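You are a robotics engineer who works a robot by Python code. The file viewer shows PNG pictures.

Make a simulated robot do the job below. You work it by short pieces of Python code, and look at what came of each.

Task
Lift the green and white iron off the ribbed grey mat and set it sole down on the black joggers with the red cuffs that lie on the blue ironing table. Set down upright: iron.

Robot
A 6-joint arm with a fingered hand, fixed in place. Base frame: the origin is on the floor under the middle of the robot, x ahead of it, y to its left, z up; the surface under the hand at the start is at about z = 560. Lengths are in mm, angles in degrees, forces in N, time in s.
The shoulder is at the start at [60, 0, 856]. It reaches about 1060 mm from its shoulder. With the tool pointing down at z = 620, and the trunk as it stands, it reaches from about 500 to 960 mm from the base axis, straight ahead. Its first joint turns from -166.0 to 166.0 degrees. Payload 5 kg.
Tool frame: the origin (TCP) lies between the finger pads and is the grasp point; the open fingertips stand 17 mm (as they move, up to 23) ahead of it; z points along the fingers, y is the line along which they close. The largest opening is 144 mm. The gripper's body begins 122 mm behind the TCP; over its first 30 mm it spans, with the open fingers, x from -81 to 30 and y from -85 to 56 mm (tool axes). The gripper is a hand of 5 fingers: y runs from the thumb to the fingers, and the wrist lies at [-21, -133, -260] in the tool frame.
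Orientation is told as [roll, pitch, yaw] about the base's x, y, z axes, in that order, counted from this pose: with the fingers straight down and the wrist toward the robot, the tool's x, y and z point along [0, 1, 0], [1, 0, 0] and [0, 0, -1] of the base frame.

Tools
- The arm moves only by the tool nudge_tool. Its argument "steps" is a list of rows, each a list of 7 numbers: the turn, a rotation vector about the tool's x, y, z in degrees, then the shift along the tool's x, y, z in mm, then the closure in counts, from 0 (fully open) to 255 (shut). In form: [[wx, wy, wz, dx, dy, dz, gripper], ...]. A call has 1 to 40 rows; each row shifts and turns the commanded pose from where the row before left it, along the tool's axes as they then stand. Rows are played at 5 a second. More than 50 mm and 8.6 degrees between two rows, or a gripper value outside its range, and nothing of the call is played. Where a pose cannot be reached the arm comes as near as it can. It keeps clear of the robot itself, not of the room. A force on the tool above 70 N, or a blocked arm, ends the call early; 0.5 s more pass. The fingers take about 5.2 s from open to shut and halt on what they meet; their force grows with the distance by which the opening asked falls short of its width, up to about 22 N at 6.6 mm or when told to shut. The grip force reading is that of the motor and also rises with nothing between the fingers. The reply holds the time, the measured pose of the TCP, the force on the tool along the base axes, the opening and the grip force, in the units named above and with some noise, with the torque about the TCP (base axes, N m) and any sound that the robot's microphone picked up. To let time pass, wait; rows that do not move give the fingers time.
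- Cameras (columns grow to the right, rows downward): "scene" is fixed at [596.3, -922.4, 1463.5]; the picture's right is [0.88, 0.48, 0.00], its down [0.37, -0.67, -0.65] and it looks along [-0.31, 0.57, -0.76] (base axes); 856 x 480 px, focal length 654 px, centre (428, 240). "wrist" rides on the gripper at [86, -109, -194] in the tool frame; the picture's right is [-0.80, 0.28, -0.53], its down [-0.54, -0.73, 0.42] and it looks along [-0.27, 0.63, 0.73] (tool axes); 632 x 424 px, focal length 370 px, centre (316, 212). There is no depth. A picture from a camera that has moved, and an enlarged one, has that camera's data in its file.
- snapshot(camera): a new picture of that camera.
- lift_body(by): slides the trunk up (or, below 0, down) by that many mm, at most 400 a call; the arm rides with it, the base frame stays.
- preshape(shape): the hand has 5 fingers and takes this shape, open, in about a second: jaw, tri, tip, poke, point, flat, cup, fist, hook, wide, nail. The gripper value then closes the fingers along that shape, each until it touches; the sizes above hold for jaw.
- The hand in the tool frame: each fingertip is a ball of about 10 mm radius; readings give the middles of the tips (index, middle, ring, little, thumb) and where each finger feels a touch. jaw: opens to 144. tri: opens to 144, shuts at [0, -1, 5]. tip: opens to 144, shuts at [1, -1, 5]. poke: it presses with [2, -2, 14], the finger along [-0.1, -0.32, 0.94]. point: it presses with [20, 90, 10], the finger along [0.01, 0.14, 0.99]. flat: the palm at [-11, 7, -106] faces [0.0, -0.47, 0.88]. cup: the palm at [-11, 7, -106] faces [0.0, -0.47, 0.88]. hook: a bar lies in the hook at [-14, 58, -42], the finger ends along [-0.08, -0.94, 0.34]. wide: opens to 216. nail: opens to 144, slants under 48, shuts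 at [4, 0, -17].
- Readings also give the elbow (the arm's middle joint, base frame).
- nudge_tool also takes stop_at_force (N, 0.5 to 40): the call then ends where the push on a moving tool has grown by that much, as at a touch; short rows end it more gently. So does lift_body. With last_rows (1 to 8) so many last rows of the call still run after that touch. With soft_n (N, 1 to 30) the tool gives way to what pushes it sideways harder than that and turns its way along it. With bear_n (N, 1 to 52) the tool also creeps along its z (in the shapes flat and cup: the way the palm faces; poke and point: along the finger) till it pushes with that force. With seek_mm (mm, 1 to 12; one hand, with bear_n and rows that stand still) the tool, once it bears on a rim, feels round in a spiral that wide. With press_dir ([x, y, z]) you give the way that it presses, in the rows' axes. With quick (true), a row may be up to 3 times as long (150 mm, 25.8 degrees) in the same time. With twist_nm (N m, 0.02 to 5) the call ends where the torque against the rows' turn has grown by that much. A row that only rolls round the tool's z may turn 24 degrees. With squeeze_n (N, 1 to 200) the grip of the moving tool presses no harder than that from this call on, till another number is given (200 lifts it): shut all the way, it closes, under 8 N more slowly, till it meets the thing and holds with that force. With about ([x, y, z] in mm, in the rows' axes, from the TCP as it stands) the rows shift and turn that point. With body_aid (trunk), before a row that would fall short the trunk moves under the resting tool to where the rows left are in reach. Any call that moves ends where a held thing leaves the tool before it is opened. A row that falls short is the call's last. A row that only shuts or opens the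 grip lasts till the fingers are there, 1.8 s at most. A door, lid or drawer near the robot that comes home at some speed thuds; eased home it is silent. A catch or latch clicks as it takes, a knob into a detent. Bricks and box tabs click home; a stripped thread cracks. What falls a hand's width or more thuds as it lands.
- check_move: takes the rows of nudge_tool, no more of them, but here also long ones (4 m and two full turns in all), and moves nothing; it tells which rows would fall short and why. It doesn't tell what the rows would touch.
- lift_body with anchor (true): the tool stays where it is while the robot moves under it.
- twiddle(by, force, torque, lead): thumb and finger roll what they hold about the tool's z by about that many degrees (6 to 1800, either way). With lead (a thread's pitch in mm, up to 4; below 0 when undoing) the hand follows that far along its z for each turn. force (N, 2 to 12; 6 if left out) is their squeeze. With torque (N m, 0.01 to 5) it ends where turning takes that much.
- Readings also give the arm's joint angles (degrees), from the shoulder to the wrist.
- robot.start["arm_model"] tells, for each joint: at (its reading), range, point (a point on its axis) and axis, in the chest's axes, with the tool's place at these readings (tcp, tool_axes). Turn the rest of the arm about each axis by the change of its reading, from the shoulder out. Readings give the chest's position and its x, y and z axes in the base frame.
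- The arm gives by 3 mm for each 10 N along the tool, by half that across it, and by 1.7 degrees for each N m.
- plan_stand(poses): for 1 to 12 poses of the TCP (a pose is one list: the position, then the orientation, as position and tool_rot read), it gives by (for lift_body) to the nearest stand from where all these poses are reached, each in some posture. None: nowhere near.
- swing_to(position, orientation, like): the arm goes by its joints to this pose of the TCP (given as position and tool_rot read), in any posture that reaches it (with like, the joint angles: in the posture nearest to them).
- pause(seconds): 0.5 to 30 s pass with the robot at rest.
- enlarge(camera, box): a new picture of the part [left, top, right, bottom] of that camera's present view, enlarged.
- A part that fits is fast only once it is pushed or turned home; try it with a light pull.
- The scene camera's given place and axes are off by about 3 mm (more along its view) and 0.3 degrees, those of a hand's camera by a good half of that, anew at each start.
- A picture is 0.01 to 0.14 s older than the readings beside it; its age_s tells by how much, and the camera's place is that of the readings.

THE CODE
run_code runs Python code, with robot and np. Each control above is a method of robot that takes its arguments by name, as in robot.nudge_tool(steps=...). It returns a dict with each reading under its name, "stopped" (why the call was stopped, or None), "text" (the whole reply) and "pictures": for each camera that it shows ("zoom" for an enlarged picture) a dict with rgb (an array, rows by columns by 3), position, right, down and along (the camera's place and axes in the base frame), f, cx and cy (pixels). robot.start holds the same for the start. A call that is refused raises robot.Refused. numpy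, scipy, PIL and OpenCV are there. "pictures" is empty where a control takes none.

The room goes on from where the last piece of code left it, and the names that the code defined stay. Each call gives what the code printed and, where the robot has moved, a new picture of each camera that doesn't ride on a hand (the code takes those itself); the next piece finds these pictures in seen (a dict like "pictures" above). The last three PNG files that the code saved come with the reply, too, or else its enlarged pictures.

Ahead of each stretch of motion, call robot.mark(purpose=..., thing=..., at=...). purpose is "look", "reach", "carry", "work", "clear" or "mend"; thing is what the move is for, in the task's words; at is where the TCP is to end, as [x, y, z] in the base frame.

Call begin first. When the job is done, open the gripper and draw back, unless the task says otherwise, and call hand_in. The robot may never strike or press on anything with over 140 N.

Request:
begin()

```text
The code runs in /workdir/runs/start0.
time: 0.0
position: [474.1, -403.0, 825.6]
tool_rot: [0.0, 0.0, -0.1]
force: [0.3, 0.0, 0.5]
moment: [0.05, 0.02, 0.03]
gripper_width: 143.9
grip_force: 0.0
shape: jaw
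fingertips: [[9.1, 80.7, 4.1], [-16.0, 82.3, 6.2], [-39.1, 84.0, -0.6], [-61.1, 80.2, -26.3], [0.0, -83.1, 2.9]]
joint angles: [56.5, 11.7, 0.0, 99.0, 21.6, 62.8, -92.6]
elbow: [121.2, -92.5, 1197.2]
trunk travel left (down, up): [-265.0, 325.0]
chest position: [0.5, -1.4, 855.2]
chest axes: [[1.0, 0.0002, -0.0005], [-0.0002, 1.0, 0.0007], [0.0005, -0.0007, 1.0]]
at 0 s; pictures: scene
```

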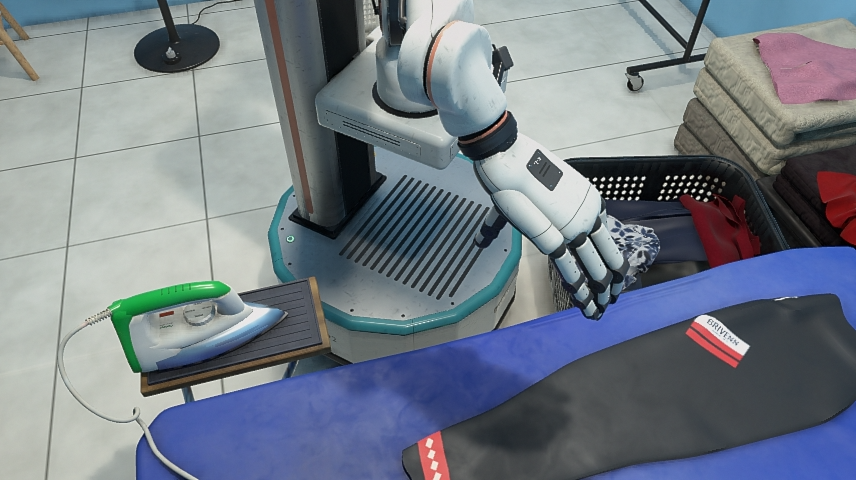

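```python
from PIL import Image
import json
print({k:v for k,v in robot.start.items() if k not in('pictures','text')})
s=robot.snapshot(camera='scene'); w=robot.snapshot(camera='wrist')
S0=s['pictures']['scene']; W0=w['pictures']['wrist']
for p in (S0,W0): print({k:v for k,v in p.items() if k!='rgb'})
Image.fromarray(W0['rgb']).save('w0.png')
z=robot.enlarge(camera='scene',box=[60,250,340,410]); Z0=z['pictures']['zoom']
print({k:v for k,v in Z0.items() if k!='rgb'},Z0['rgb'].shape)
Image.fromarray(Z0['rgb']).save('z0.png')
Image.fromarray(S0['rgb']).resize((1712,960),Image.LANCZOS).save('s0.png')
```

```text
{'stopped': None, 'time': 0.0, 'position': [474.1, -403.0, 825.6], 'tool_rot': [0.0, 0.0, -0.1], 'force': [0.3, 0.0, 0.5], 'moment': [0.05, 0.02, 0.03], 'gripper_width': 143.9, 'grip_force': 0.0, 'shape': 'jaw', 'fingertips': [[9.1, 80.7, 4.1], [-16.0, 82.3, 6.2], [-39.1, 84.0, -0.6], [-61.1, 80.2, -26.3], [0.0, -83.1, 2.9]], 'joint angles': [56.5, 11.7, 0.0, 99.0, 21.6, 62.8, -92.6], 'elbow': [121.2, -92.5, 1197.2], 'trunk travel left (down, up)': [-265.0, 325.0], 'chest position': [0.5, -1.4, 855.2], 'chest axes': [[1.0, 0.0002, -0.0005], [-0.0002, 1.0, 0.0007], [0.0005, -0.0007, 1.0]], 'arm_model': {'at': [56.46, 11.65, 0.0, 99.05, 21.58, 62.76, -92.59], 'range': [[-164.0, 164.0], [-84.0, 118.0], [0.0, 0.0], [2.0, 147.0], [-164.0, 164.0], [-164.0, 164.0], [-172.0, 172.0]], 'point': [[59.7, 0.5, -171.4], [59.6, 0.6, 0.3], [71.4, -17.2, 104.2], [120.1, -90.6, 338.9], [195.6, -204.5, 329.2], [339.8, -422.1, 230.8], [382.0, -422.1, 175.0]], 'axis': [[0.0005, -0.0007, -1.0], [0.8335, 0.5525, 0.0], [0.0, 0.0, 0.0], [0.8335, 0.5525, 0.0], [0.517, -0.7799, -0.3527], [0.9918, -0.0388, 0.1216], [0.6022, -0.0006, -0.7984]], 'slides': [False, False, False, False, False, False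, False], 'tcp': [473.3, -401.0, -29.3], 'tool_axes': [[-0.0002, 1.0, -0.001], [1.0, 0.0003, 0.0005], [0.0005, -0.001, -1.0]]}}
{'position': array([ 596.3, -922.4, 1463.5]), 'right': array([0.8763, 0.4818, 0.    ]), 'down': array([ 0.366 , -0.6657, -0.6502]), 'along': array([-0.3133,  0.5698, -0.7597]), 'f': 653.6, 'cx': 428.0, 'cy': 240.0, 'age_s': 0.087}
{'position': array([ 365.7, -317.9, 1018.7]), 'right': array([ 0.2842, -0.7967,  0.5334]), 'down': array([-0.7252, -0.5426, -0.4238]), 'along': array([ 0.627 , -0.2665, -0.732 ]), 'f': 369.9, 'cx': 316.0, 'cy': 212.0, 'age_s': 0.037}
{'position': array([ 596.3, -922.4, 1463.5]), 'right': array([0.8763, 0.4818, 0.    ]), 'down': array([ 0.366 , -0.6657, -0.6502]), 'along': array([-0.3133,  0.5698, -0.7597]), 'f': 1960.8, 'cx': 1112.0, 'cy': -30.0, 'age_s': 0.087} (480, 856, 3)
at 0 s; pictures: w0.png, z0.png, s0.png
```

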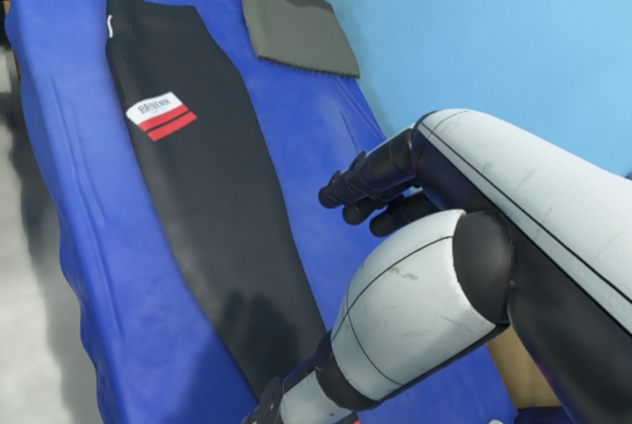

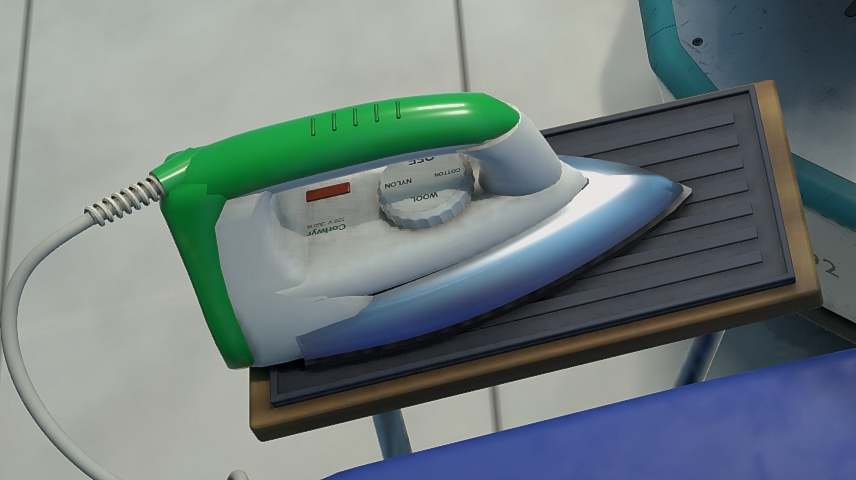

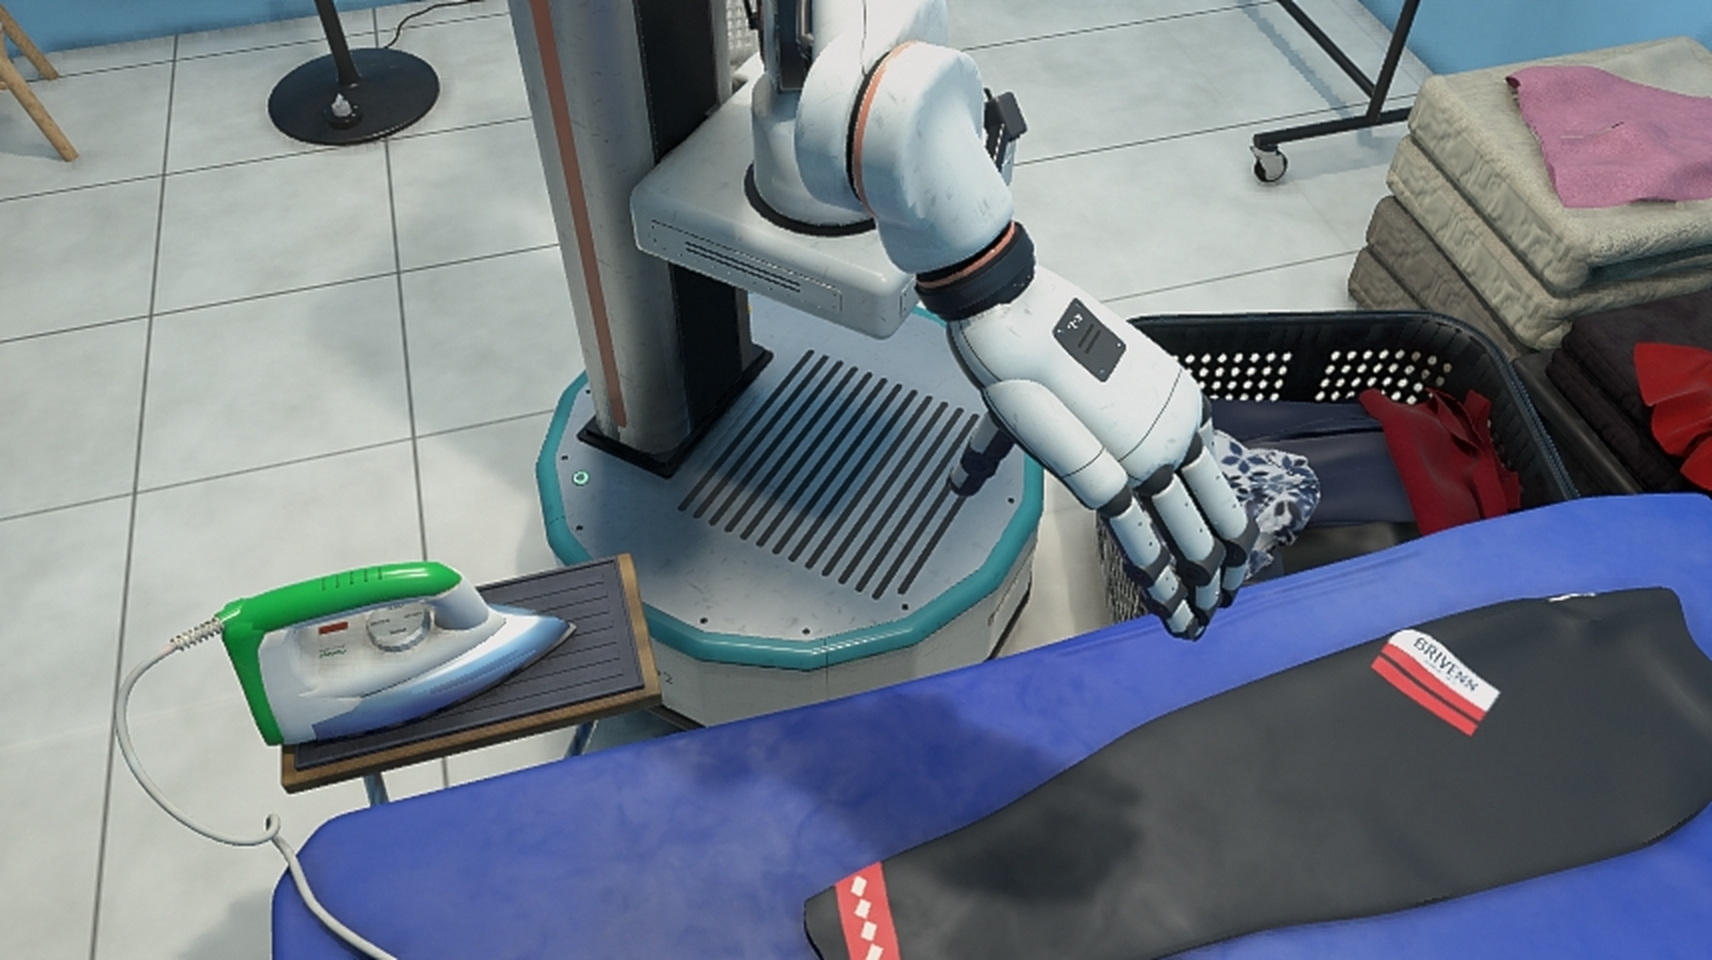

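```python
def ray(P,u,v):
    d=P['along']+P['right']*(u-P['cx'])/P['f']+P['down']*(v-P['cy'])/P['f']
    return np.array(P['position'],float),d/np.linalg.norm(d)
def onz(P,u,v,z):
    o,d=ray(P,u,v); return o+d*(z-o[2])/d[2]
def tri(*obs):
    A=np.zeros((3,3));b=np.zeros(3);R=[]
    for P,u,v in obs:
        o,d=ray(P,u,v);M=np.eye(3)-np.outer(d,d);A+=M;b+=M@o;R.append((o,M))
    x=np.linalg.solve(A,b);return x.round(1),[round(np.linalg.norm(M@(x-o)),1) for o,M in R]
def proj(P,x):
    d=np.array(x,float)-P['position'];z=d@P['along']
    return np.array([P['cx']+P['f']*(d@P['right'])/z,P['cy']+P['f']*(d@P['down'])/z])
np.set_printoptions(suppress=True,precision=1)
print(tri((S0,750,347),(W0,171,92)))
print(tri((S0,737,368),(W0,197,117)))
print(tri((S0,685.5,332),(W0,154,141)))
for z in (520,560,600):
    print(z)
    for n,(u,v) in dict(matFL=(272,405),matFR=(795,281),matBR=(753,85),tip=(692,190),heel=(240,367),soleheel=(305,365)).items():
        print(n,onz(Z0,u,v,z))
for n,(u,v) in dict(cuff1=(440,431),cuff2=(403,452),a=(520,395),b=(580,358),c=(690,318),d=(835,294),e=(850,400),f=(750,442),g=(620,467),h=(560,480),tableA=(165,408),tableB=(560,312),tableC=(137,445),cordloop=(136,412)).items():
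    print(n,onz(S0,u,v,562))
z=robot.enlarge(camera='scene',box=[100,265,245,347]); Z1=z['pictures']['zoom'];Image.fromarray(Z1['rgb']).save('z1.png')
z=robot.enlarge(camera='scene',box=[30,300,350,480]); Z2=z['pictures']['zoom'];Image.fromarray(Z2['rgb']).save('z2.png')
z=robot.enlarge(camera='scene',box=[390,220,856,480]); Z3=z['pictures']['zoom'];Image.fromarray(Z3['rgb']).save('z3.png')
```

```text
(array([ 782.8, -196.5,  568.2]), [np.float64(3.7), np.float64(3.7)])
(array([ 772.1, -246.5,  568.4]), [np.float64(2.5), np.float64(2.5)])
(array([ 684.6, -226.2,  576.4]), [np.float64(2.2), np.float64(2.2)])
520
matFL [ -37.8 -697.2  520. ]
matFR [ 162.3 -500.   520. ]
matBR [  61.5 -399.1  520. ]
tip [  75.1 -478.3  520. ]
heel [ -69.4 -688.7  520. ]
soleheel [ -39.5 -670.9  520. ]
560
matFL [ -10.9 -706.8  560. ]
matFR [ 180.7 -517.9  560. ]
matBR [  84.1 -421.2  560. ]
tip [  97.2 -497.1  560. ]
heel [ -41.2 -698.6  560. ]
soleheel [ -12.6 -681.6  560. ]
600
matFL [  16.  -716.3  600. ]
matFR [ 199.1 -535.8  600. ]
matBR [ 106.8 -443.4  600. ]
tip [ 119.3 -516.   600. ]
heel [ -13.  -708.5  600. ]
soleheel [  14.4 -692.2  600. ]
cuff1 [ 415.7 -557.8  562. ]
cuff2 [ 384.4 -610.8  562. ]
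a [ 494.5 -449.2  562. ]
b [ 551.7 -345.1  562. ]
c [ 684.2 -186.5  562. ]
d [887.4 -19.3 562. ]
e [ 931.9 -218.1  562. ]
f [ 813.6 -358.   562. ]
g [ 661.5 -483.2  562. ]
h [ 594.6 -540.8  562. ]
tableA [  40.1 -723.2  562. ]
tableB [ 492.2 -278.5  562. ]
tableC [  45.6 -785.4  562. ]
cordloop [   7.  -748.7  562. ]
at 0 s; pictures: z1.png, z2.png, z3.png
```

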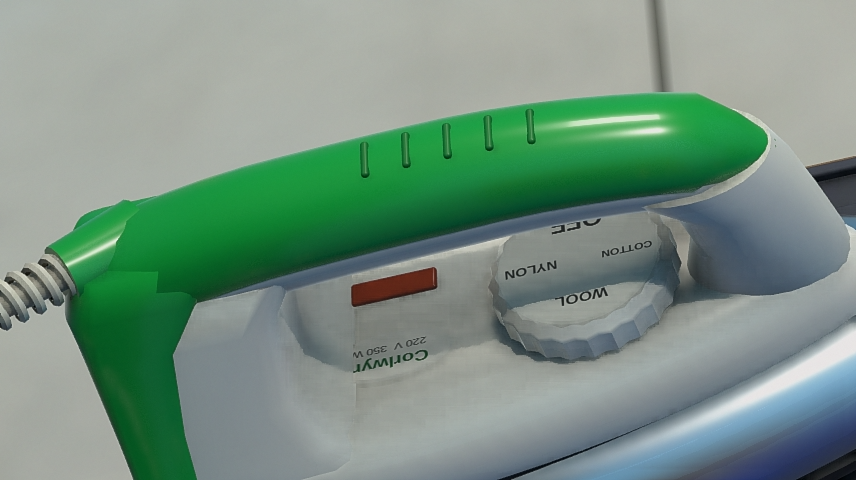

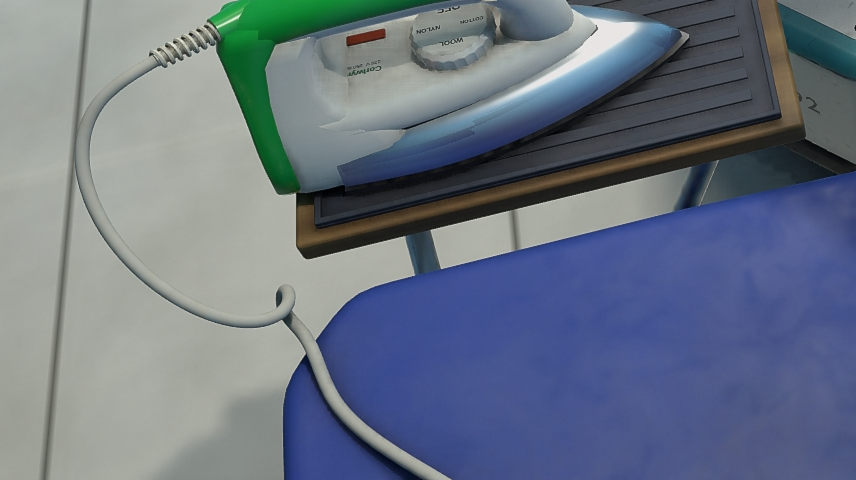

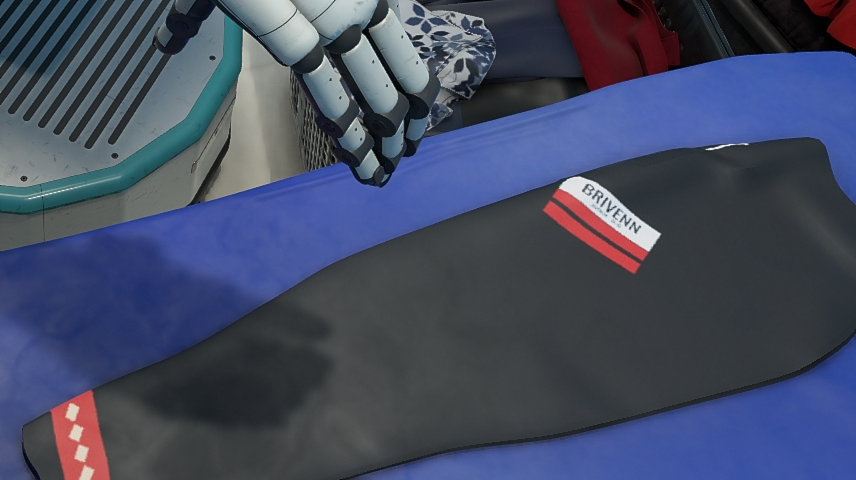

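```python
from scipy.spatial.transform import Rotation as Rot
R0=np.array([[0,1,0],[1,0,0],[0,0,-1.]]).T
def Rof(rpy): return Rot.from_euler('xyz',rpy,degrees=True).as_matrix()@R0
a=onz(Z1,352,287,620);b=onz(Z1,436,268,620);print('lamp',a,b,np.degrees(np.arctan2(*(b-a)[[1,0]])))
for zm in (530,565,600):
  tip=onz(Z0,692,190,zm+3)
  for hd in (43,46,49):
    u=np.array([np.cos(np.radians(hd)),np.sin(np.radians(hd)),0]);n=np.array([u[1],-u[0],0])
    out=[]
    for P,px in ((Z1,(447,136)),(Z1,(60,270)),(Z1,(585,268)),(Z1,(720,105))):
        o,d=ray(P,*px);x=o+d*((tip-o)@n)/(d@n);out.append((x.round(),round((x-tip)@u)))
    h=onz(Z0,305,365,zm)-tip
    print(zm,hd,out,'heel',round(h@u),round(h@n))
print(robot.plan_stand(poses=[[10,-585,800,0,0,-45],[10,-585,650,0,0,-45],[300,-520,760,0,0,-45],[600,-420,660,0,0,-42]]))
```

```text
lamp [ -43.2 -622.3  620. ] [ -28. -607.  620.] 45.112779895221585
530 43 [(array([ -28., -588.,  656.]), -151), (array([-105., -659.,  632.]), -256), (array([ -15., -575.,  589.]), -133), (array([  21., -541.,  647.]), -83)] heel -213 60
530 46 [(array([ -21., -591.,  665.]), -149), (array([ -91., -664.,  648.]), -250), (array([  -9., -579.,  598.]), -132), (array([  25., -544.,  652.]), -82)] heel -216 49
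530 49 [(array([ -14., -595.,  674.]), -147), (array([ -78., -669.,  663.]), -245), (array([  -3., -583.,  606.]), -130), (array([  29., -546.,  657.]), -82)] heel -218 37
565 43 [(array([  -5., -600.,  686.]), -146), (array([ -79., -669.,  663.]), -247), (array([   8., -589.,  621.]), -128), (array([  43., -556.,  678.]), -80)] heel -205 58
565 46 [(array([   2., -604.,  695.]), -143), (array([ -66., -674.,  679.]), -241), (array([  14., -592.,  630.]), -127), (array([  47., -558.,  683.]), -79)] heel -208 47
565 49 [(array([   9., -608.,  704.]), -141), (array([ -53., -679.,  694.]), -236), (array([  20., -595.,  639.]), -125), (array([  50., -560.,  688.]), -79)] heel -210 36
600 43 [(array([  19., -613.,  716.]), -140), (array([ -52., -679.,  694.]), -237), (array([  31., -602.,  654.]), -123), (array([  65., -570.,  708.]), -77)] heel -197 55
600 46 [(array([  25., -616.,  725.]), -138), (array([ -40., -684.,  709.]), -231), (array([  36., -605.,  663.]), -122), (array([  68., -572.,  713.]), -76)] heel -200 45
600 49 [(array([  32., -620.,  734.]), -136), (array([ -28., -688.,  724.]), -227), (array([  42., -608.,  671.]), -120), (array([  71., -574.,  718.]), -76)] heel -202 34
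{'stopped': None, 'text': 'by: 0.0', 'by': 0.0, 'pictures': {}}
at 0 s; pictures: scene
```

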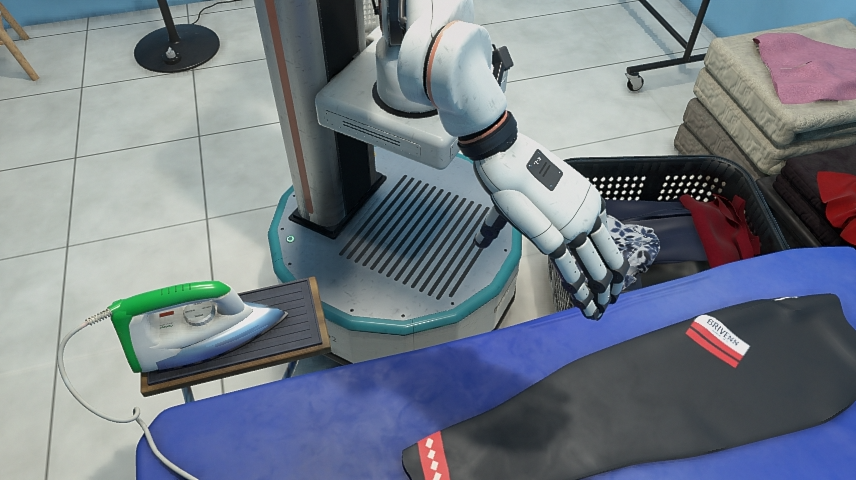

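```python
cmd_p=np.array([474.1,-403.0,825.6]);cmd_R=Rof([0,0,-0.1])
def rows_for(poses,grips,p=None,R=None):
    p=cmd_p.copy() if p is None else p; R=cmd_R.copy() if R is None else R
    rows=[]
    for (q,Q),g in zip(poses,grips):
        w=Rot.from_matrix(R.T@Q).as_rotvec(degrees=True); d=R.T@(q-p)
        rows.append([*map(float,w),*map(float,d),int(round(g))]);p,R=q,Q
    return rows
def ease(n): t=np.arange(1,n+1)/n; return t*t*(3-2*t)
def line(p1,R1,n,ctrl=None):
    p1=np.array(p1,float);w=Rot.from_matrix(cmd_R.T@R1).as_rotvec();out=[]
    c=(cmd_p+p1)/2 if ctrl is None else np.array(ctrl,float)
    for s in ease(n): out.append(((1-s)**2*cmd_p+2*s*(1-s)*c+s*s*p1,cmd_R@Rot.from_rotvec(w*s).as_matrix()))
    return out
def show(r): print(r['text'])
poses=line([12,-590,800],Rof([0,0,-45]),18,ctrl=[280,-570,830])
rows=rows_for(poses,[0]*18)
c=robot.check_move(steps=rows);print(c['text'])
```

```text
every row is in reach
fingertips at the last pose, as now bent (base frame): [[76.0, -640.0, 795.0], [59.0, -659.0, 794.0], [43.0, -676.0, 800.0], [26.0, -689.0, 826.0], [-47.0, -531.0, 797.0]]
at 0 s; pictures: scene
```

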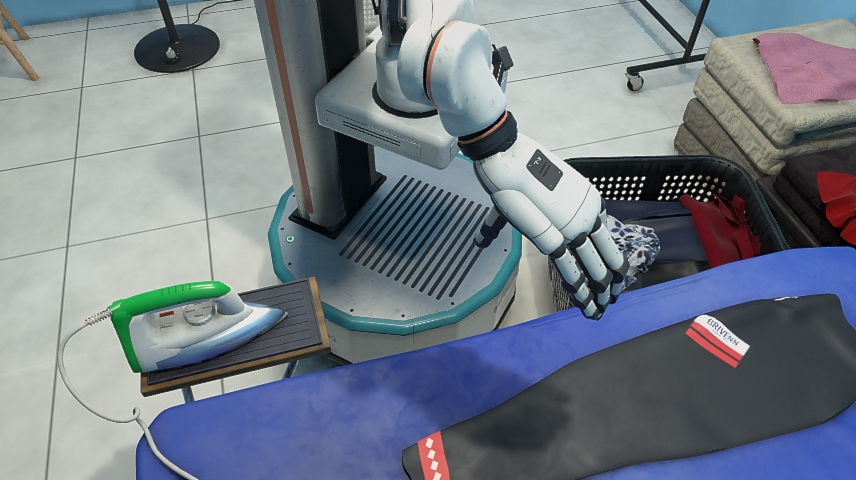

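```python
def play(poses,grips,**kw):
    global cmd_p,cmd_R
    r=robot.nudge_tool(steps=rows_for(poses,grips),**kw)
    if r['stopped'] is None: cmd_p,cmd_R=poses[-1]
    else: cmd_p,cmd_R=np.array(r['position']),Rof(r['tool_rot'])
    show(r);return r
robot.mark(purpose='reach',thing='green and white iron',at=[12,-590,800])
r=play(poses,[0]*18)
W1=robot.snapshot(camera='wrist')['pictures']['wrist']
Image.fromarray(W1['rgb']).resize((1264,848),Image.LANCZOS).save('w1.png')
```

```text
time: 4.1
position: [11.9, -590.6, 798.9]
tool_rot: [0.1, 0.0, -45.0]
force: [0.1, 1.0, 0.1]
moment: [-0.06, 0.06, 0.04]
gripper_width: 143.9
grip_force: 0.0
shape: jaw
fingertips: [[9.1, 80.7, 4.1], [-16.0, 82.3, 6.2], [-39.1, 84.0, -0.6], [-61.1, 80.2, -26.3], [0.0, -83.1, 2.9]]
joint angles: [107.2, 17.1, 0.0, 95.6, 22.6, 65.1, -100.0]
elbow: [15.3, -136.3, 1181.2]
joints allow a turn about the tool's z of: [40.0, -60.0]
trunk travel left (down, up): [-265.0, 325.0]
chest position: [0.6, -0.8, 856.4]
chest axes: [[1.0, 0.0, 0.0007], [0.0, 1.0, 0.0011], [-0.0007, -0.0011, 1.0]]
at 4 s; pictures: scene, w1.png
```

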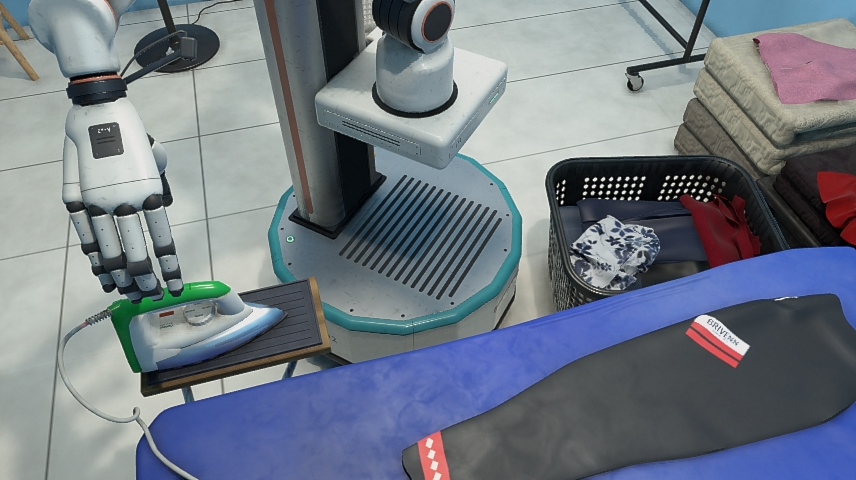

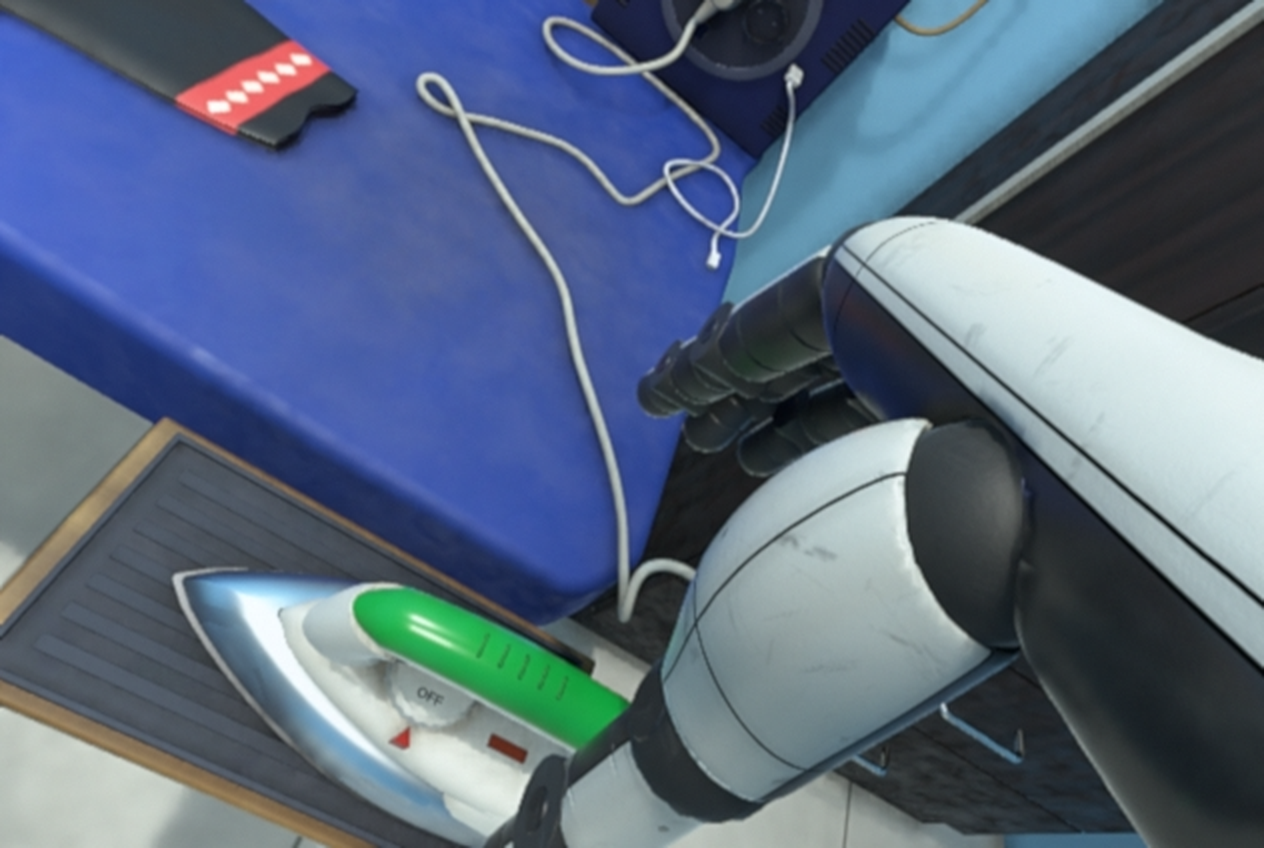

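```python
z=robot.enlarge(camera='wrist',box=[130,270,340,411]); WZ=z['pictures']['zoom'];print(WZ['rgb'].shape)
Image.fromarray(WZ['rgb']).resize((WZ['rgb'].shape[1]*2,WZ['rgb'].shape[0]*2),Image.LANCZOS).save('wz.png')
print('tip',tri((Z0,692,190),(W1,173/2,575/2)))
print('matFR',tri((Z0,795,279),(W1,179/2,432/2)))
print('woodFR',tri((Z0,821,289),(W1,165/2,418/2)))
print('cuff',tri((S0,440,431),(W1,175/2,99/2)))
for n,(u,v) in dict(loop=(425,80),a=(560,280),b=(625,560),c=(630,200),d=(715,150),e=(550,25),plug=(710,10),cuffa=(295,40),cuffb=(355,93),cuffc=(278,147),usb=(713,260),usb2=(665,170)).items(): print(n,onz(W1,u/2,v/2,563))
```

```text
(424, 632, 3)
tip (array([ 104.2, -502.3,  572. ]), [np.float64(0.6), np.float64(0.6)])
matFR (array([ 183.2, -519.3,  566.4]), [np.float64(0.5), np.float64(0.5)])
woodFR (array([ 195.6, -515. ,  559.7]), [np.float64(0.2), np.float64(0.2)])
cuff (array([ 417.8, -559.3,  569.4]), [np.float64(1.5), np.float64(1.5)])
loop [ 483.2 -754.2  563. ]
a [ 281.7 -811.3  563. ]
b [  45.6 -771.4  563. ]
c [ 372.1 -929.6  563. ]
d [  453.9 -1093.5   563. ]
e [ 593.1 -925.5  563. ]
plug [  703.3 -1224.2   563. ]
cuffa [ 501.3 -653.2  563. ]
cuffb [ 455.8 -687.4  563. ]
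cuffc [ 393.2 -616.7  563. ]
usb [  304.4 -1006.6   563. ]
usb2 [ 415.2 -997.2  563. ]
at 4 s; pictures: wz.png
```

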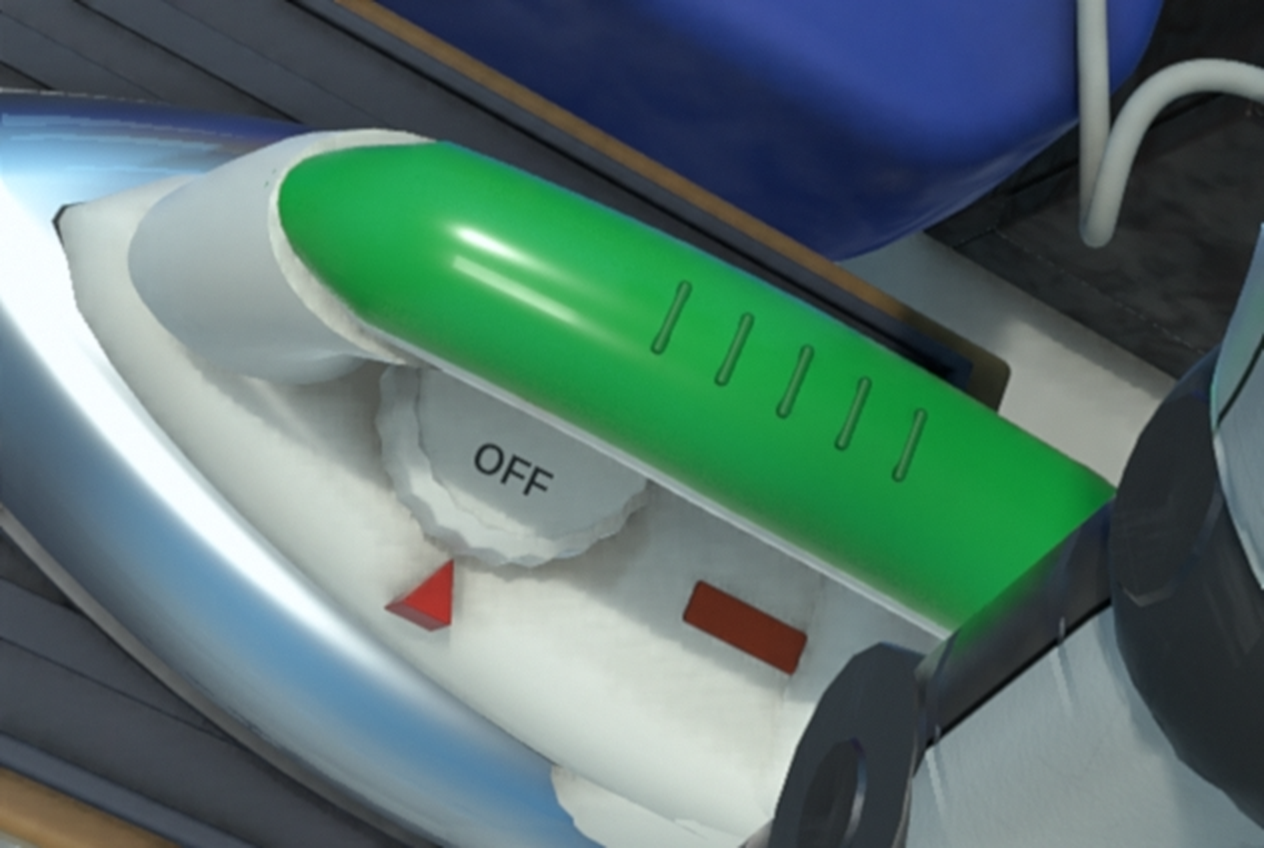

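```python
ribsS=[(531,126),(489,133),(447,141),(406,150),(365,160)]
ribsW=[(671,318),(735,349),(795,381),(853,413),(910,445)]
pts=[]
for a,b in zip(ribsS,ribsW):
    x,e=tri((Z1,*a),(WZ,b[0]/2,b[1]/2));pts.append(x);print(x,e)
print('OFF',tri((Z1,577,222),(WZ,513/2,470/2)))
print('lamp',tri((Z1,394,283),(WZ,745/2,627/2)))
print('green front',tri((Z1,767,135),(WZ,283/2,185/2)))
print('white nose',tri((Z0,588,180),(WZ,58/2,210/2)))
tip=np.array([104.2,-502.3,572]);d=tip-pts[2];print(np.degrees(np.arctan2(d[1],d[0])));d=pts[0]-pts[4];print(np.degrees(np.arctan2(d[1],d[0])))
U=np.array([np.cos(np.radians(44.8)),np.sin(np.radians(44.8)),0]);N=np.array([U[1],-U[0],0]);O=pts[2].copy()
# silhouette tangents in the cross-section (n,z)
def sec(P,u,v):
    o,d=ray(P,u,v);o2=np.array([(o-O)@N,o[2]]);d2=np.array([d@N,d[2]]);t=(678-o[2])/d[2]
    d2/=np.linalg.norm(d2);nn=np.array([-d2[1],d2[0]]);return nn,nn@o2,(o+t*d-O)@U
for P,u,v in ((Z1,447,118),(Z1,460,228),(Z1,462,246),(WZ,820/2,305/2),(WZ,735/2,520/2),(WZ,730/2,530/2)):
    nn,c,s=sec(P,u,v);print(np.round(nn,3).tolist(),round(c-nn@[0,678],1),round(s))
```

```text
[  14.9 -590.5  691.5] [np.float64(0.9), np.float64(0.9)]
[   7.9 -597.6  692.6] [np.float64(0.9), np.float64(0.9)]
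[   0.8 -604.7  693. ] [np.float64(0.9), np.float64(0.9)]
[  -6.3 -611.7  693. ] [np.float64(0.9), np.float64(0.9)]
[ -13.4 -618.8  692.7] [np.float64(1.0), np.float64(1.0)]
OFF (array([   4.5, -584. ,  634.7]), [np.float64(0.7), np.float64(0.7)])
lamp (array([ -32.2, -617.6,  623.6]), [np.float64(0.5), np.float64(0.5)])
green front (array([  51.8, -552.5,  666.6]), [np.float64(0.6), np.float64(0.6)])
white nose (array([  68.3, -538.1,  601.8]), [np.float64(0.2), np.float64(0.2)])
44.72159704281874
44.99999999999996
[0.763, -0.646] -15.1 -3
[0.781, -0.625] 12.7 -1
[0.783, -0.621] 17.2 0
[0.926, 0.377] 16.3 -5
[0.958, 0.287] -15.5 -6
[0.959, 0.283] -17.0 -6
at 4 s; pictures: none, as the robot has not moved
```

```python
G=O+14*U+0.5*N;G[2]=671
robot.mark(purpose='reach',thing='green and white iron',at=G.round(1).tolist())
n=10
r=play(line(G,Rof([0,0,-45.2]),n),np.linspace(12,115,n))
W2=robot.snapshot(camera='wrist')['pictures']['wrist']
Image.fromarray(W2['rgb']).resize((1264,848),Image.LANCZOS).save('w2.png')
z=robot.enlarge(camera='scene',box=[60,230,360,410]);Image.fromarray(z['pictures']['zoom']['rgb']).save('z.png')
```

```text
time: 7.3
position: [11.8, -595.9, 670.8]
tool_rot: [0.1, 0.0, -45.0]
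force: [0.9, -0.8, 0.0]
moment: [0.03, -0.02, 0.03]
gripper_width: 79.4
grip_force: 0.0
shape: jaw
fingertips: [[8.2, 50.9, 6.2], [-14.9, 49.1, 5.7], [-38.9, 51.1, 0.4], [-61.2, 52.9, -17.6], [0.5, -51.8, 6.1]]
joint angles: [107.0, 26.6, 0.0, 101.6, 35.9, 51.8, -110.1]
elbow: [3.2, -186.1, 1152.6]
joints allow a turn about the tool's z of: [40.0, -70.0]
trunk travel left (down, up): [-265.0, 325.0]
chest position: [0.5, -0.9, 856.4]
chest axes: [[1.0, 0.0, 0.0008], [0.0, 1.0, 0.0013], [-0.0008, -0.0013, 1.0]]
at 7 s; pictures: scene, w2.png, z.png
```

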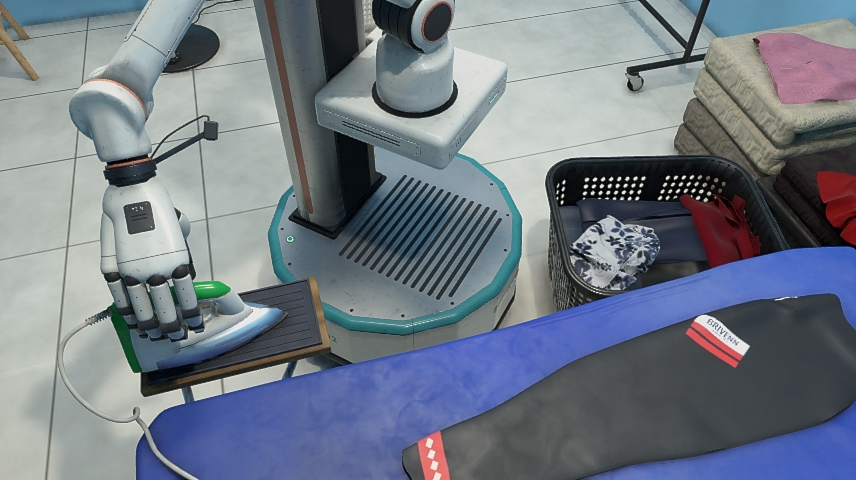

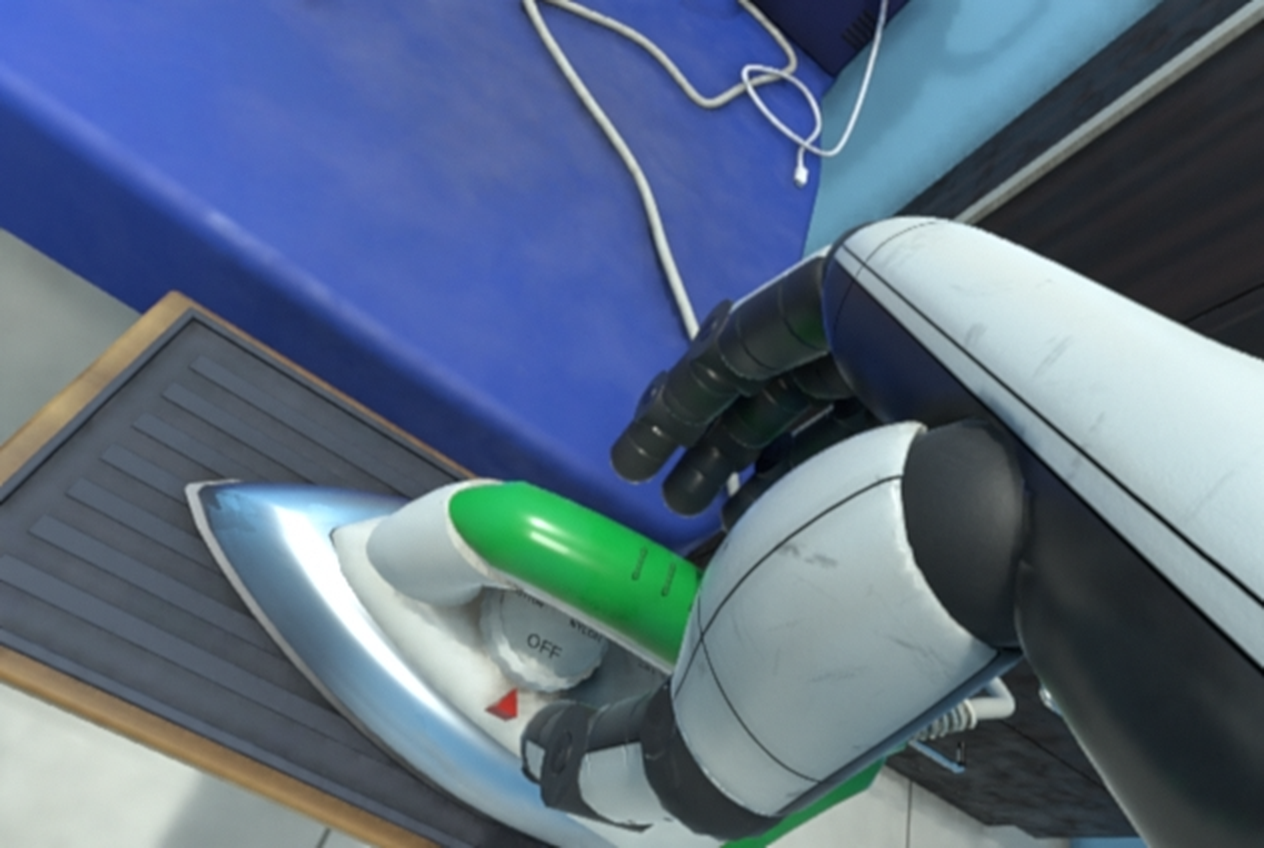

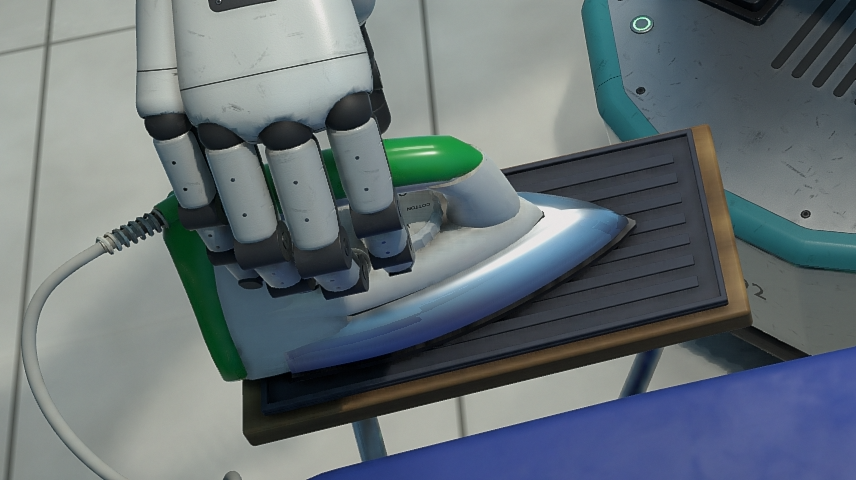

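```python
r=robot.nudge_tool(steps=[[0,0,0,0,0,0,255]]*3);show(r)
W3=robot.snapshot(camera='wrist')['pictures']['wrist']
Image.fromarray(W3['rgb']).resize((1264,848),Image.LANCZOS).save('w3.png')
z=robot.enlarge(camera='scene',box=[60,230,360,410]);Image.fromarray(z['pictures']['zoom']['rgb']).save('z.png')
```

```text
time: 10.9
position: [10.7, -595.4, 670.3]
tool_rot: [0.2, 0.1, -44.8]
force: [-0.4, -0.4, -0.3]
mean force: [0.0, 0.02, -0.07]
moment: [0.01, 0.02, 0.21]
gripper_width: 22.2
grip_force: 22.0
shape: jaw
fingertips: [[9.0, 17.7, 5.4], [-15.6, 18.0, 4.7], [-39.2, 18.9, -0.2], [-60.3, 14.7, -18.7], [-0.3, -26.3, 3.7]]
touch: [[7.7, 10.2, 1.6], [-16.2, 11.9, 2.7], [-39.6, 12.0, -1.0], [-59.7, 9.0, -13.2], [0.3, -18.3, 0.6]]
joint angles: [107.0, 26.5, 0.0, 101.7, 35.8, 51.8, -110.1]
elbow: [3.5, -183.7, 1156.2]
joints allow a turn about the tool's z of: [40.0, -70.0]
trunk travel left (down, up): [-265.0, 325.0]
chest position: [0.5, -1.0, 856.3]
chest axes: [[1.0, 0.0, 0.0008], [0.0, 1.0, 0.0014], [-0.0008, -0.0014, 1.0]]
at 11 s; pictures: scene, w3.png, z.png
```

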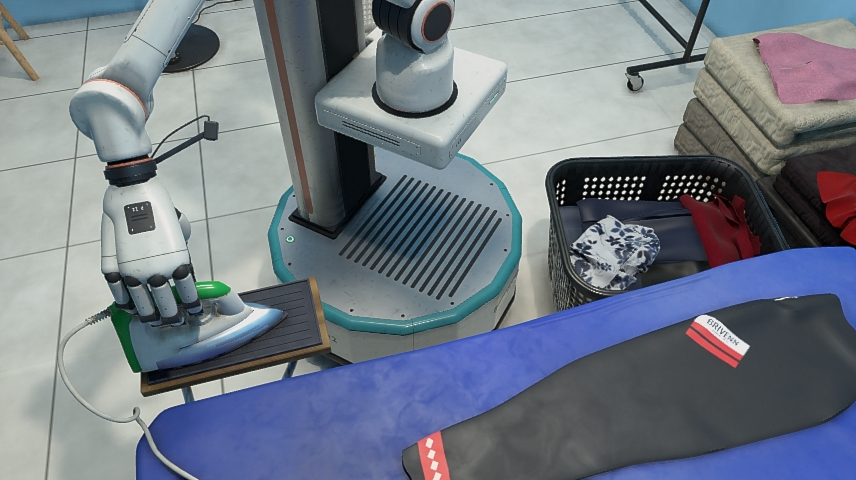

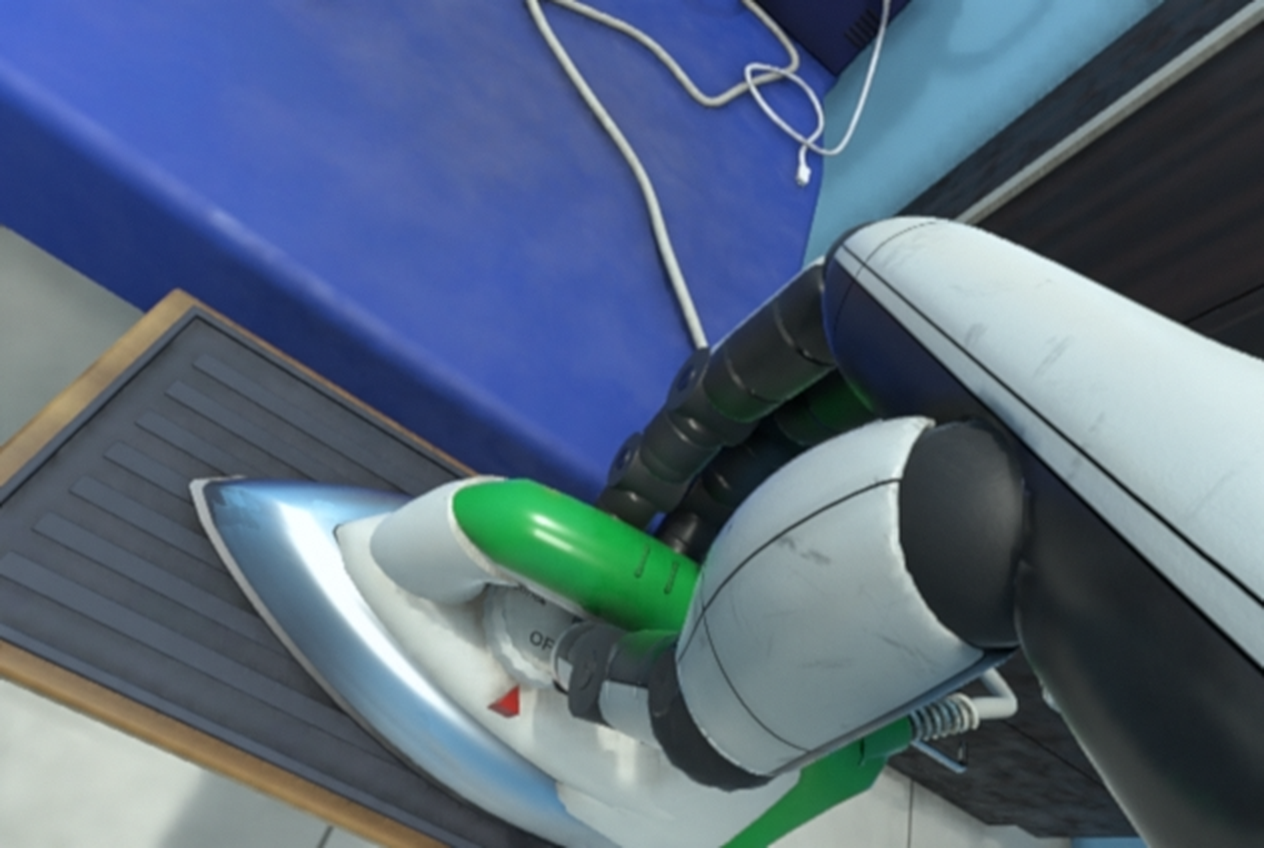

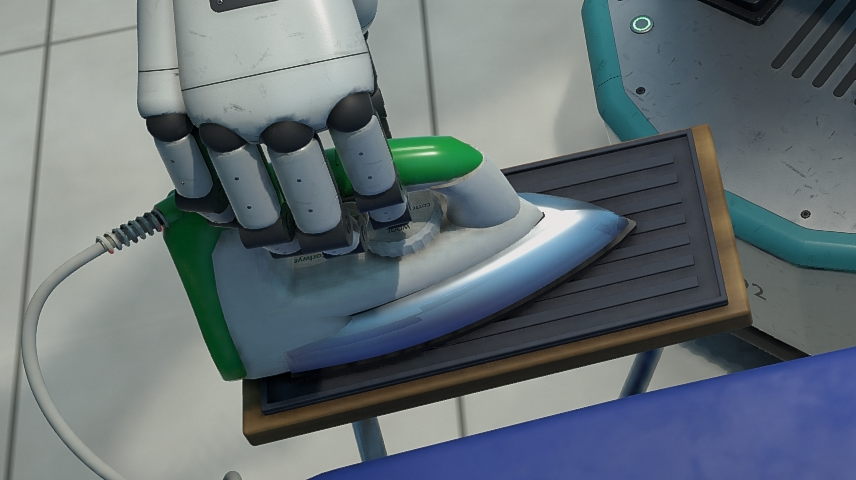

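```python
PL=np.array([635,-395,673.])
robot.mark(purpose='carry',thing='green and white iron',at=PL.tolist())
n=7
r=play(line(cmd_p+[6,0,55],cmd_R,n,ctrl=cmd_p+[0,0,30]),[255]*n)
W4=robot.snapshot(camera='wrist')['pictures']['wrist']
Image.fromarray(W4['rgb']).resize((1264,848),Image.LANCZOS).save('w4.png')
z=robot.enlarge(camera='scene',box=[40,210,360,410]);Z4=z['pictures']['zoom'];Image.fromarray(Z4['rgb']).save('z.png')
```

```text
time: 13.5
position: [16.1, -595.3, 727.1]
tool_rot: [0.4, 0.0, -45.1]
force: [0.4, 0.2, -7.5]
moment: [0.12, -0.11, 0.04]
gripper_width: 21.6
grip_force: 22.4
shape: jaw
fingertips: [[9.0, 17.7, 5.4], [-15.6, 18.0, 4.7], [-39.2, 18.9, -0.2], [-60.3, 14.7, -18.7], [1.2, -25.0, 3.9]]
touch: [[7.8, 12.1, 2.0], [-15.0, 11.0, 3.3], [-38.1, 11.3, -2.2], -, [0.5, -18.5, 1.6]]
joint angles: [106.4, 21.8, 0.0, 99.7, 29.8, 56.7, -104.1]
elbow: [11.2, -162.2, 1169.9]
joints allow a turn about the tool's z of: [30.0, -70.0]
trunk travel left (down, up): [-265.0, 325.0]
chest position: [0.6, -1.2, 856.3]
chest axes: [[1.0, 0.0, 0.0008], [0.0, 1.0, 0.0016], [-0.0008, -0.0016, 1.0]]
at 14 s; pictures: scene, w4.png, z.png
```

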